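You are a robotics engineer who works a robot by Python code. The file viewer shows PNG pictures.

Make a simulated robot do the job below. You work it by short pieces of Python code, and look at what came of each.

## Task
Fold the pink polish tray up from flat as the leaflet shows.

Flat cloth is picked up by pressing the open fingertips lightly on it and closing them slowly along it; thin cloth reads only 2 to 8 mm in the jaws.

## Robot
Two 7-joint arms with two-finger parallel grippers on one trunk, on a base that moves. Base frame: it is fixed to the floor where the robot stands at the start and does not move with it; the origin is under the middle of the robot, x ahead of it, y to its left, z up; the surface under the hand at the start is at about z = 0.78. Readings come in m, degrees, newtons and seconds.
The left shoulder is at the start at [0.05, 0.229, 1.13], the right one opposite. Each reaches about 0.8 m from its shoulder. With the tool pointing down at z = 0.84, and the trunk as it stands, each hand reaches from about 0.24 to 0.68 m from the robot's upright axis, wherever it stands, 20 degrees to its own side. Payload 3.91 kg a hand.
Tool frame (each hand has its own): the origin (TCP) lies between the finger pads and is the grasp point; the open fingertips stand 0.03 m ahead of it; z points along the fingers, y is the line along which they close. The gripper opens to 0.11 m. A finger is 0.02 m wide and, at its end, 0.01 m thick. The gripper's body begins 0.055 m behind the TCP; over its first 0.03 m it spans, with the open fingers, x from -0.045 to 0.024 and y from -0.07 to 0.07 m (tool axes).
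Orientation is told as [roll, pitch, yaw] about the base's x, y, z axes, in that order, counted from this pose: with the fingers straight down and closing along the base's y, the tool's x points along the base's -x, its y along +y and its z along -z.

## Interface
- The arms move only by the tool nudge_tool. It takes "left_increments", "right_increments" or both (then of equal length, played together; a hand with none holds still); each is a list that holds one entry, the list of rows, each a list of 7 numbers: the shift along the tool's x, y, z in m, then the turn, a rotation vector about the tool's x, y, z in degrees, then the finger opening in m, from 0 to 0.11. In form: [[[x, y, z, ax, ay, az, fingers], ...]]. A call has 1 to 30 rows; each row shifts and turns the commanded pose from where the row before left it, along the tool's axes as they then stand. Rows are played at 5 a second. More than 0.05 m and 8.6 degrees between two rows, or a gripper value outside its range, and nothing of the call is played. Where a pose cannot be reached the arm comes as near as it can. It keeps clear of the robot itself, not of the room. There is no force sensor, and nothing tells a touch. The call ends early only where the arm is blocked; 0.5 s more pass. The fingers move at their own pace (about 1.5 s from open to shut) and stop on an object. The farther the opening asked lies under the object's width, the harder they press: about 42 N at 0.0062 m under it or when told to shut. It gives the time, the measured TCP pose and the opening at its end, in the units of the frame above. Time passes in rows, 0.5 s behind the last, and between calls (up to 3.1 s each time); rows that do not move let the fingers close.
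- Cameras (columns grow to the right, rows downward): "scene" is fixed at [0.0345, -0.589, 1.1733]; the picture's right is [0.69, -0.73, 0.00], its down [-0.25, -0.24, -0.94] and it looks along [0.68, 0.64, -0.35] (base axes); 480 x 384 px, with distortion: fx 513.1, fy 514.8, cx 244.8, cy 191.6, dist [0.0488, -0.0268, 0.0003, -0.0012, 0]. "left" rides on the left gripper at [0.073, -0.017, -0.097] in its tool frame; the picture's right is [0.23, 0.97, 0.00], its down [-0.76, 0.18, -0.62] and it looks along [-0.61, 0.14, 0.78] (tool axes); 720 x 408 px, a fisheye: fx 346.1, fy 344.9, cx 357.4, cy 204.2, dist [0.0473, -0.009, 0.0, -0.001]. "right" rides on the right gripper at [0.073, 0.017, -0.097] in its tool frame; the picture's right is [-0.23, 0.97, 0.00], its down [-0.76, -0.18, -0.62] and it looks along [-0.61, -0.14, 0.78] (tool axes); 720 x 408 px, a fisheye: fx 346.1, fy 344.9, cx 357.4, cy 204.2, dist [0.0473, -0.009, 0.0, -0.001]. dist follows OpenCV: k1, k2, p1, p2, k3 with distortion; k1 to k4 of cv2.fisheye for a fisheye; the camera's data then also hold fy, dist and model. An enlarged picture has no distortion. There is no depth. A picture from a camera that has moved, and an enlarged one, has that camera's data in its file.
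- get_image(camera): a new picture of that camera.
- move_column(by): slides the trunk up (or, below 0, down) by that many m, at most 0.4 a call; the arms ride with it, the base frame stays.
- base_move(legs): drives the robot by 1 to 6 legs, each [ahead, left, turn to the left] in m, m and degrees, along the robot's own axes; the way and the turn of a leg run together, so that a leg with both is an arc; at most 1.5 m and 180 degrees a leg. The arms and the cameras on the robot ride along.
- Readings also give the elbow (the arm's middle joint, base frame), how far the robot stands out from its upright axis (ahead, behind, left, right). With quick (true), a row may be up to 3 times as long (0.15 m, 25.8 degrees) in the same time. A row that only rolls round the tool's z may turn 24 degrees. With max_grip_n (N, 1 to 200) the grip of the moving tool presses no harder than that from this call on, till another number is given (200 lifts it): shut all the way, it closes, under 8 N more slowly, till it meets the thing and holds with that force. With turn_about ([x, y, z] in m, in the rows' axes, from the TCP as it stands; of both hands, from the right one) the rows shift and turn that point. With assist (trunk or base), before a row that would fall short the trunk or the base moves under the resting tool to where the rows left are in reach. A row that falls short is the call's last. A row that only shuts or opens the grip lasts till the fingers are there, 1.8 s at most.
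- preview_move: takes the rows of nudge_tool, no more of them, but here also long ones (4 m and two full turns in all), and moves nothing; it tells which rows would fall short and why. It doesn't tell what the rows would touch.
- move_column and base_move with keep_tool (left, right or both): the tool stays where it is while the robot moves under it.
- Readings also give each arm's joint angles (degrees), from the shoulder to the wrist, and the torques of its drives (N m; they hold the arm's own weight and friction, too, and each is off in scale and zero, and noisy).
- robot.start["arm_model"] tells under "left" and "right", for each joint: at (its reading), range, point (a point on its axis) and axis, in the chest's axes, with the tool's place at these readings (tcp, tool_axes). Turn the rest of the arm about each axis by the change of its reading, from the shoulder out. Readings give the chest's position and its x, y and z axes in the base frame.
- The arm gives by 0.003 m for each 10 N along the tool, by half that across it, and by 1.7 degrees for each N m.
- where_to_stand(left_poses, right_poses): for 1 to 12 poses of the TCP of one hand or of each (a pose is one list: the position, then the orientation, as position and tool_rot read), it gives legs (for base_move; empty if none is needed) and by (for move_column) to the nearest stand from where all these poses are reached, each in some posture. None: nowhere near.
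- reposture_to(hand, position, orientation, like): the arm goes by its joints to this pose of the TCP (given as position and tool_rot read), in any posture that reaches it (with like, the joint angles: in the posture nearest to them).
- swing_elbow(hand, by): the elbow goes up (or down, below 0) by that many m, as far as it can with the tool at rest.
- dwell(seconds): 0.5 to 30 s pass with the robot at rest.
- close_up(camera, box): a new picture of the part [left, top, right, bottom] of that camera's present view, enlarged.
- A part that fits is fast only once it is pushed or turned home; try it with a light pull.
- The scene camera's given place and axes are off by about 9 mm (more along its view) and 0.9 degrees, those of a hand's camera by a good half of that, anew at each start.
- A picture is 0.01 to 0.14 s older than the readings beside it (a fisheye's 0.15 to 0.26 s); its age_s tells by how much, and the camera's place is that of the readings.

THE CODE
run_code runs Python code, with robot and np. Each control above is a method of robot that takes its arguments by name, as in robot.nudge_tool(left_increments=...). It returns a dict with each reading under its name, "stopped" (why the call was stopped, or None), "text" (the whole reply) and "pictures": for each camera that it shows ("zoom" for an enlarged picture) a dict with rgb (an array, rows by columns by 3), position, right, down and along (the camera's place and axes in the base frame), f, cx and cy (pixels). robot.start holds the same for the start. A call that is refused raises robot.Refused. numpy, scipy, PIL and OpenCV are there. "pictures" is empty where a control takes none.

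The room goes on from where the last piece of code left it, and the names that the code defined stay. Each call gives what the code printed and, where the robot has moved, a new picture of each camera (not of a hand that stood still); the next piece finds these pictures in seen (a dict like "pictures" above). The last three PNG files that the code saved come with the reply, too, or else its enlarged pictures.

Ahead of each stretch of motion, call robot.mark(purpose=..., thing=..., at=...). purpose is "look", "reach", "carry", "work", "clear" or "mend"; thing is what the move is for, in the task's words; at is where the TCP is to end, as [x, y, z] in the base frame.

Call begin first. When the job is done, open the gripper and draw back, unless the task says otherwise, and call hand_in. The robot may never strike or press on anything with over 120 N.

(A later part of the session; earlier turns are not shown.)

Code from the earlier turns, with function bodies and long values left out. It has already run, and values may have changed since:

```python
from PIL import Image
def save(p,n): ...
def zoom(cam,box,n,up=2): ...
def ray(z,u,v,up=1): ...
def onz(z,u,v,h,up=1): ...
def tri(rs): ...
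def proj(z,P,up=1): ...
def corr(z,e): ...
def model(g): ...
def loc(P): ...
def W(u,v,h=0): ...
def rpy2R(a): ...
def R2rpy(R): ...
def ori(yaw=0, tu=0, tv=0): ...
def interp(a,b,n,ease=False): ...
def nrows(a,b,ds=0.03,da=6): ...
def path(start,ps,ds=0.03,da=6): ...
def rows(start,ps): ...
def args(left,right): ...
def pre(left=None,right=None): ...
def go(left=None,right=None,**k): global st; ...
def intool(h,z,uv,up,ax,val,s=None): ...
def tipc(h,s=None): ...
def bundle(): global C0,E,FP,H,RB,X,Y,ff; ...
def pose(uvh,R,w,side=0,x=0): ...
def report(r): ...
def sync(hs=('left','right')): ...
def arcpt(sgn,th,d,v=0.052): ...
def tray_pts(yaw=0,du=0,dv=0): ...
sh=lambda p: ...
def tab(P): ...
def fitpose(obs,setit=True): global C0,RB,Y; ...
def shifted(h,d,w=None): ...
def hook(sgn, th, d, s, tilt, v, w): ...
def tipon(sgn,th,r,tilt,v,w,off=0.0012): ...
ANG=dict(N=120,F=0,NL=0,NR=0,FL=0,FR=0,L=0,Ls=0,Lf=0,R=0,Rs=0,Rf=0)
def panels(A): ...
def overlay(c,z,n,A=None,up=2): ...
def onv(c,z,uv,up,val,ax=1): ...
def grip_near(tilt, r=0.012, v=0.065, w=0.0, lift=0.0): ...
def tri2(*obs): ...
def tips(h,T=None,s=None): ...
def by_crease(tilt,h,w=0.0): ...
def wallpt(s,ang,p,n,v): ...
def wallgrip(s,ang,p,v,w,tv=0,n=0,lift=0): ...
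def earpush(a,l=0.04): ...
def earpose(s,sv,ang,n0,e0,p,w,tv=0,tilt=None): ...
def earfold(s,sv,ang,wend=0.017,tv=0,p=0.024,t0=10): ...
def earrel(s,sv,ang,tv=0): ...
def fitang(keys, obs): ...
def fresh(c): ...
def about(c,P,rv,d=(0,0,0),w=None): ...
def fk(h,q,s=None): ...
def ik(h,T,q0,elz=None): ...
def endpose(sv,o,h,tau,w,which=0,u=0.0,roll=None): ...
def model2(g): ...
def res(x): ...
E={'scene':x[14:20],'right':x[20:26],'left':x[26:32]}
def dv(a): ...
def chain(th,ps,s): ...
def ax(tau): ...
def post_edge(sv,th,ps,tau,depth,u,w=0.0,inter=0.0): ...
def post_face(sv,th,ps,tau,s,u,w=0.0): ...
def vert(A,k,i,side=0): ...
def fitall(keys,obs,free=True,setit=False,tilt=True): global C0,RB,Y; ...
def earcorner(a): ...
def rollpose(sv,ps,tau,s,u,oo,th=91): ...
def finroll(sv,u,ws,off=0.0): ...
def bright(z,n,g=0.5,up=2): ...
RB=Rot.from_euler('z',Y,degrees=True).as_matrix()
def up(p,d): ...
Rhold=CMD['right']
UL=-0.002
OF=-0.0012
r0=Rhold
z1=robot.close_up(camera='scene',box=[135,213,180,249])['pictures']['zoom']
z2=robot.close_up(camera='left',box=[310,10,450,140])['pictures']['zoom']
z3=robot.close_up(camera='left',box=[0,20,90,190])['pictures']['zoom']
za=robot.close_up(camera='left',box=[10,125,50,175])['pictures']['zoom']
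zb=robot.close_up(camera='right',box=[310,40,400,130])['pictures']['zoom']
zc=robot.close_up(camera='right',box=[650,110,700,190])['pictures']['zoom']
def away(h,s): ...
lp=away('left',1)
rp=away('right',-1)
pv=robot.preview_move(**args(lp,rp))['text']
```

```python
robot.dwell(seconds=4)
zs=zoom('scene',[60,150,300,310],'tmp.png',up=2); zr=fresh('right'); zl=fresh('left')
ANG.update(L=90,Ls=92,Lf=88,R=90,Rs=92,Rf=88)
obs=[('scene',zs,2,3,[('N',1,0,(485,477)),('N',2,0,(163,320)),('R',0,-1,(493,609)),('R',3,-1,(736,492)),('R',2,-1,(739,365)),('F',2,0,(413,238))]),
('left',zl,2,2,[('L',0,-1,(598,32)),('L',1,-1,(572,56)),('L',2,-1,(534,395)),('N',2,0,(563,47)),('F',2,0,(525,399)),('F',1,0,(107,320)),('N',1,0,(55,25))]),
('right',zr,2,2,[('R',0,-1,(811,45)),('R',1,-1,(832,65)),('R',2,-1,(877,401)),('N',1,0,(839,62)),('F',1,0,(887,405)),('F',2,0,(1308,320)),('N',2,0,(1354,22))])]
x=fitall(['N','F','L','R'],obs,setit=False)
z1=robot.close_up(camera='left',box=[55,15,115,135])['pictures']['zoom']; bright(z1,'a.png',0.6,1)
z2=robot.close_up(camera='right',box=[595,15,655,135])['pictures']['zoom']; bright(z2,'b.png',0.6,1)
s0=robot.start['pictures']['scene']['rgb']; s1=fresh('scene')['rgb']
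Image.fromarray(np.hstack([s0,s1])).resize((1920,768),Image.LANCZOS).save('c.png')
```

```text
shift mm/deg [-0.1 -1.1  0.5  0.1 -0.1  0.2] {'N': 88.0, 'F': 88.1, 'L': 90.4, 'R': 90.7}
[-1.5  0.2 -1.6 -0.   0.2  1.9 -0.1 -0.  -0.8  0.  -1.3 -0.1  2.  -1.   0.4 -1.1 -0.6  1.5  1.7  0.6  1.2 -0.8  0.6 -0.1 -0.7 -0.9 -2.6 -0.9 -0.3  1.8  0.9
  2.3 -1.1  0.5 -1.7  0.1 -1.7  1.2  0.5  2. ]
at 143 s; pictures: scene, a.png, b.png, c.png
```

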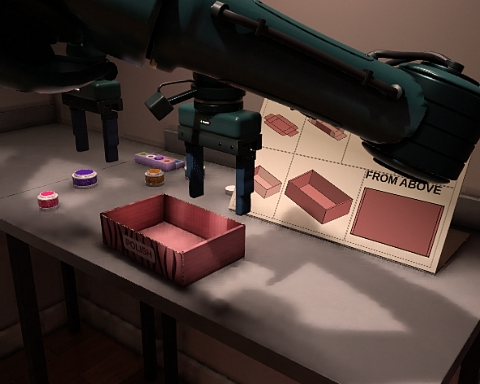

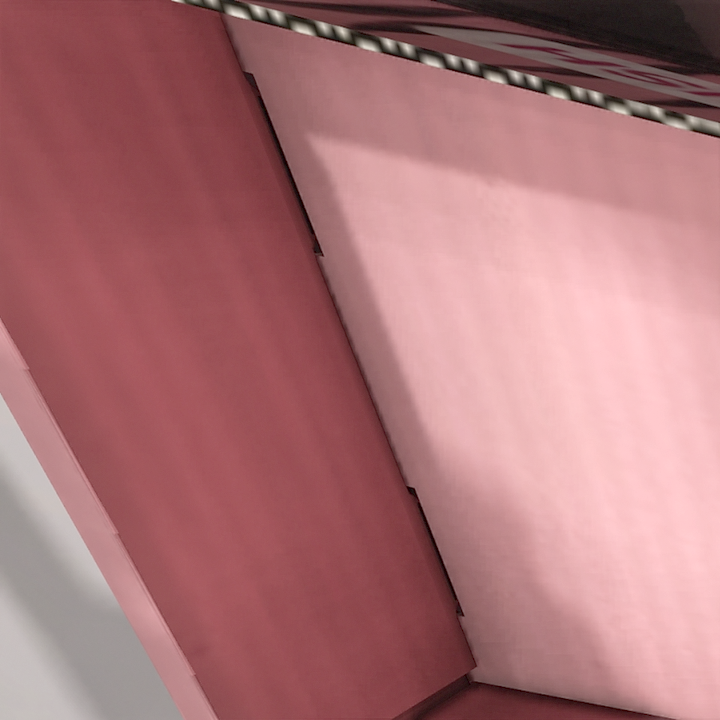

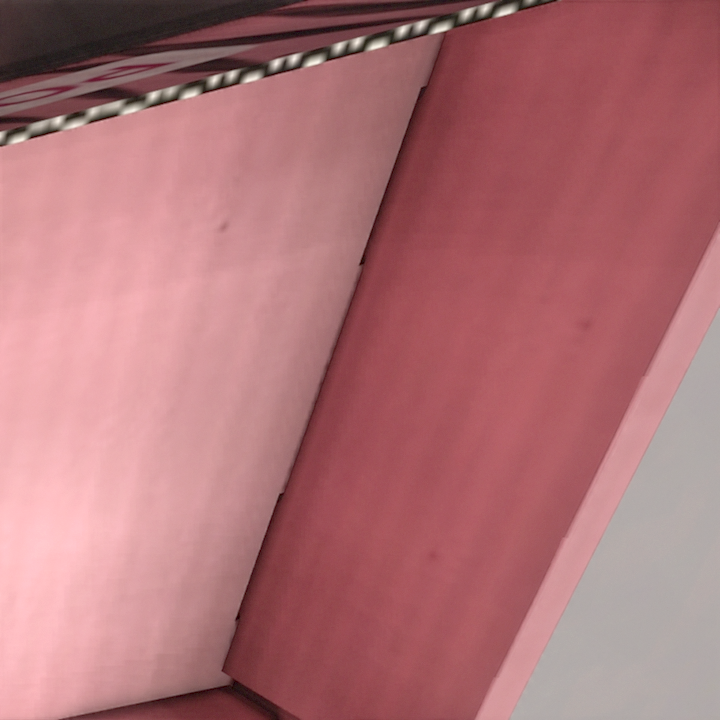

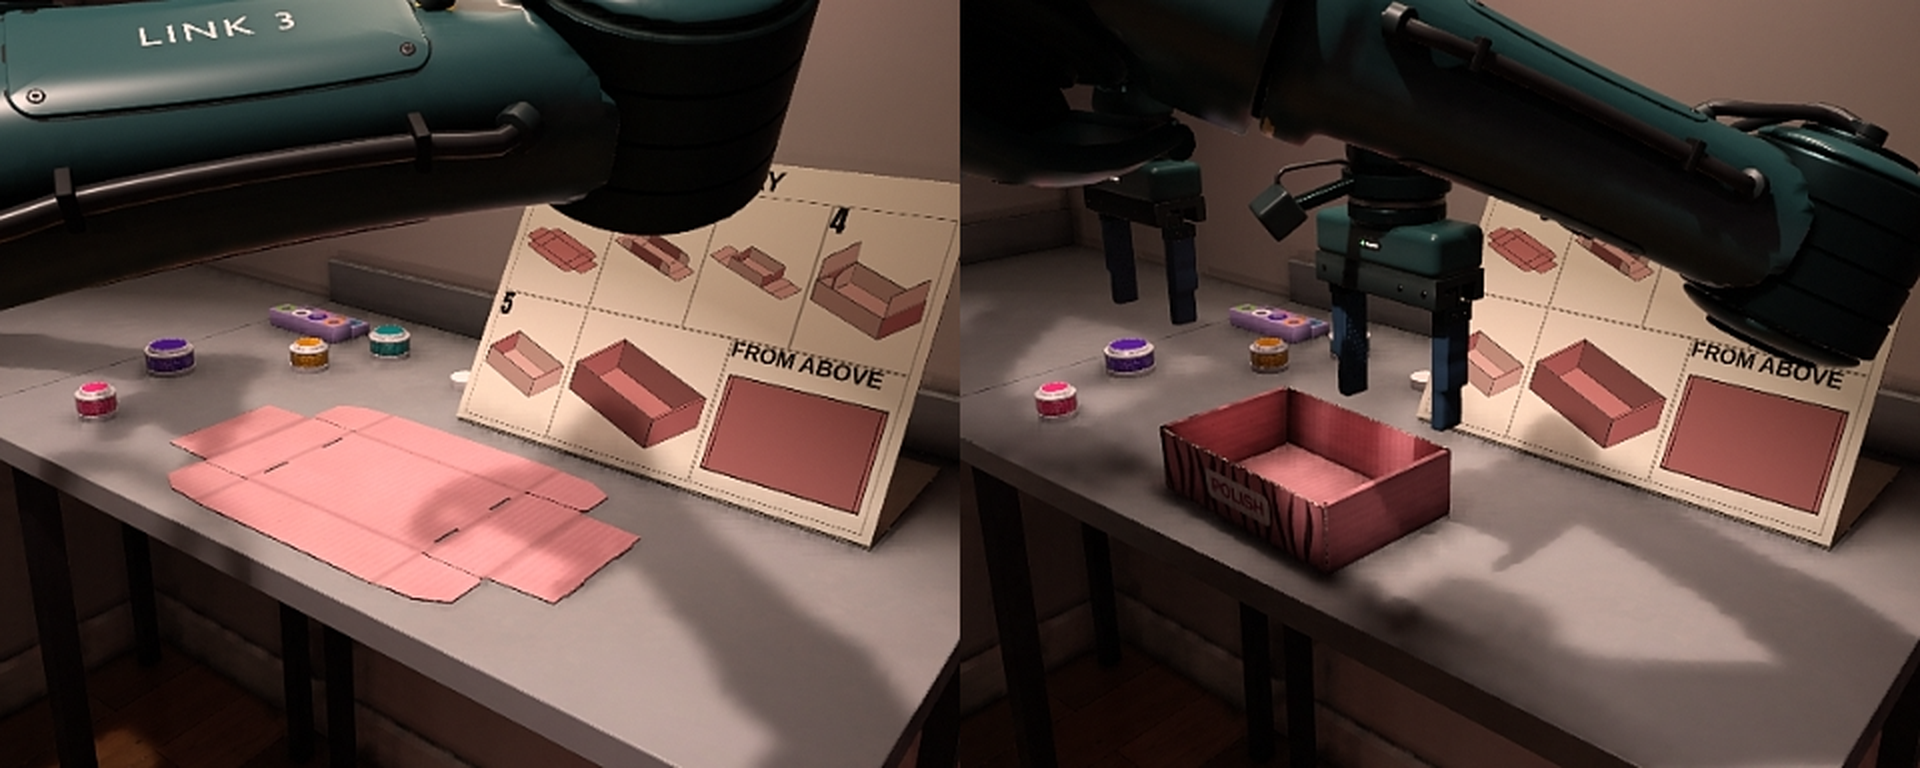

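Request:
hand_in()

```text
Handed in.
```

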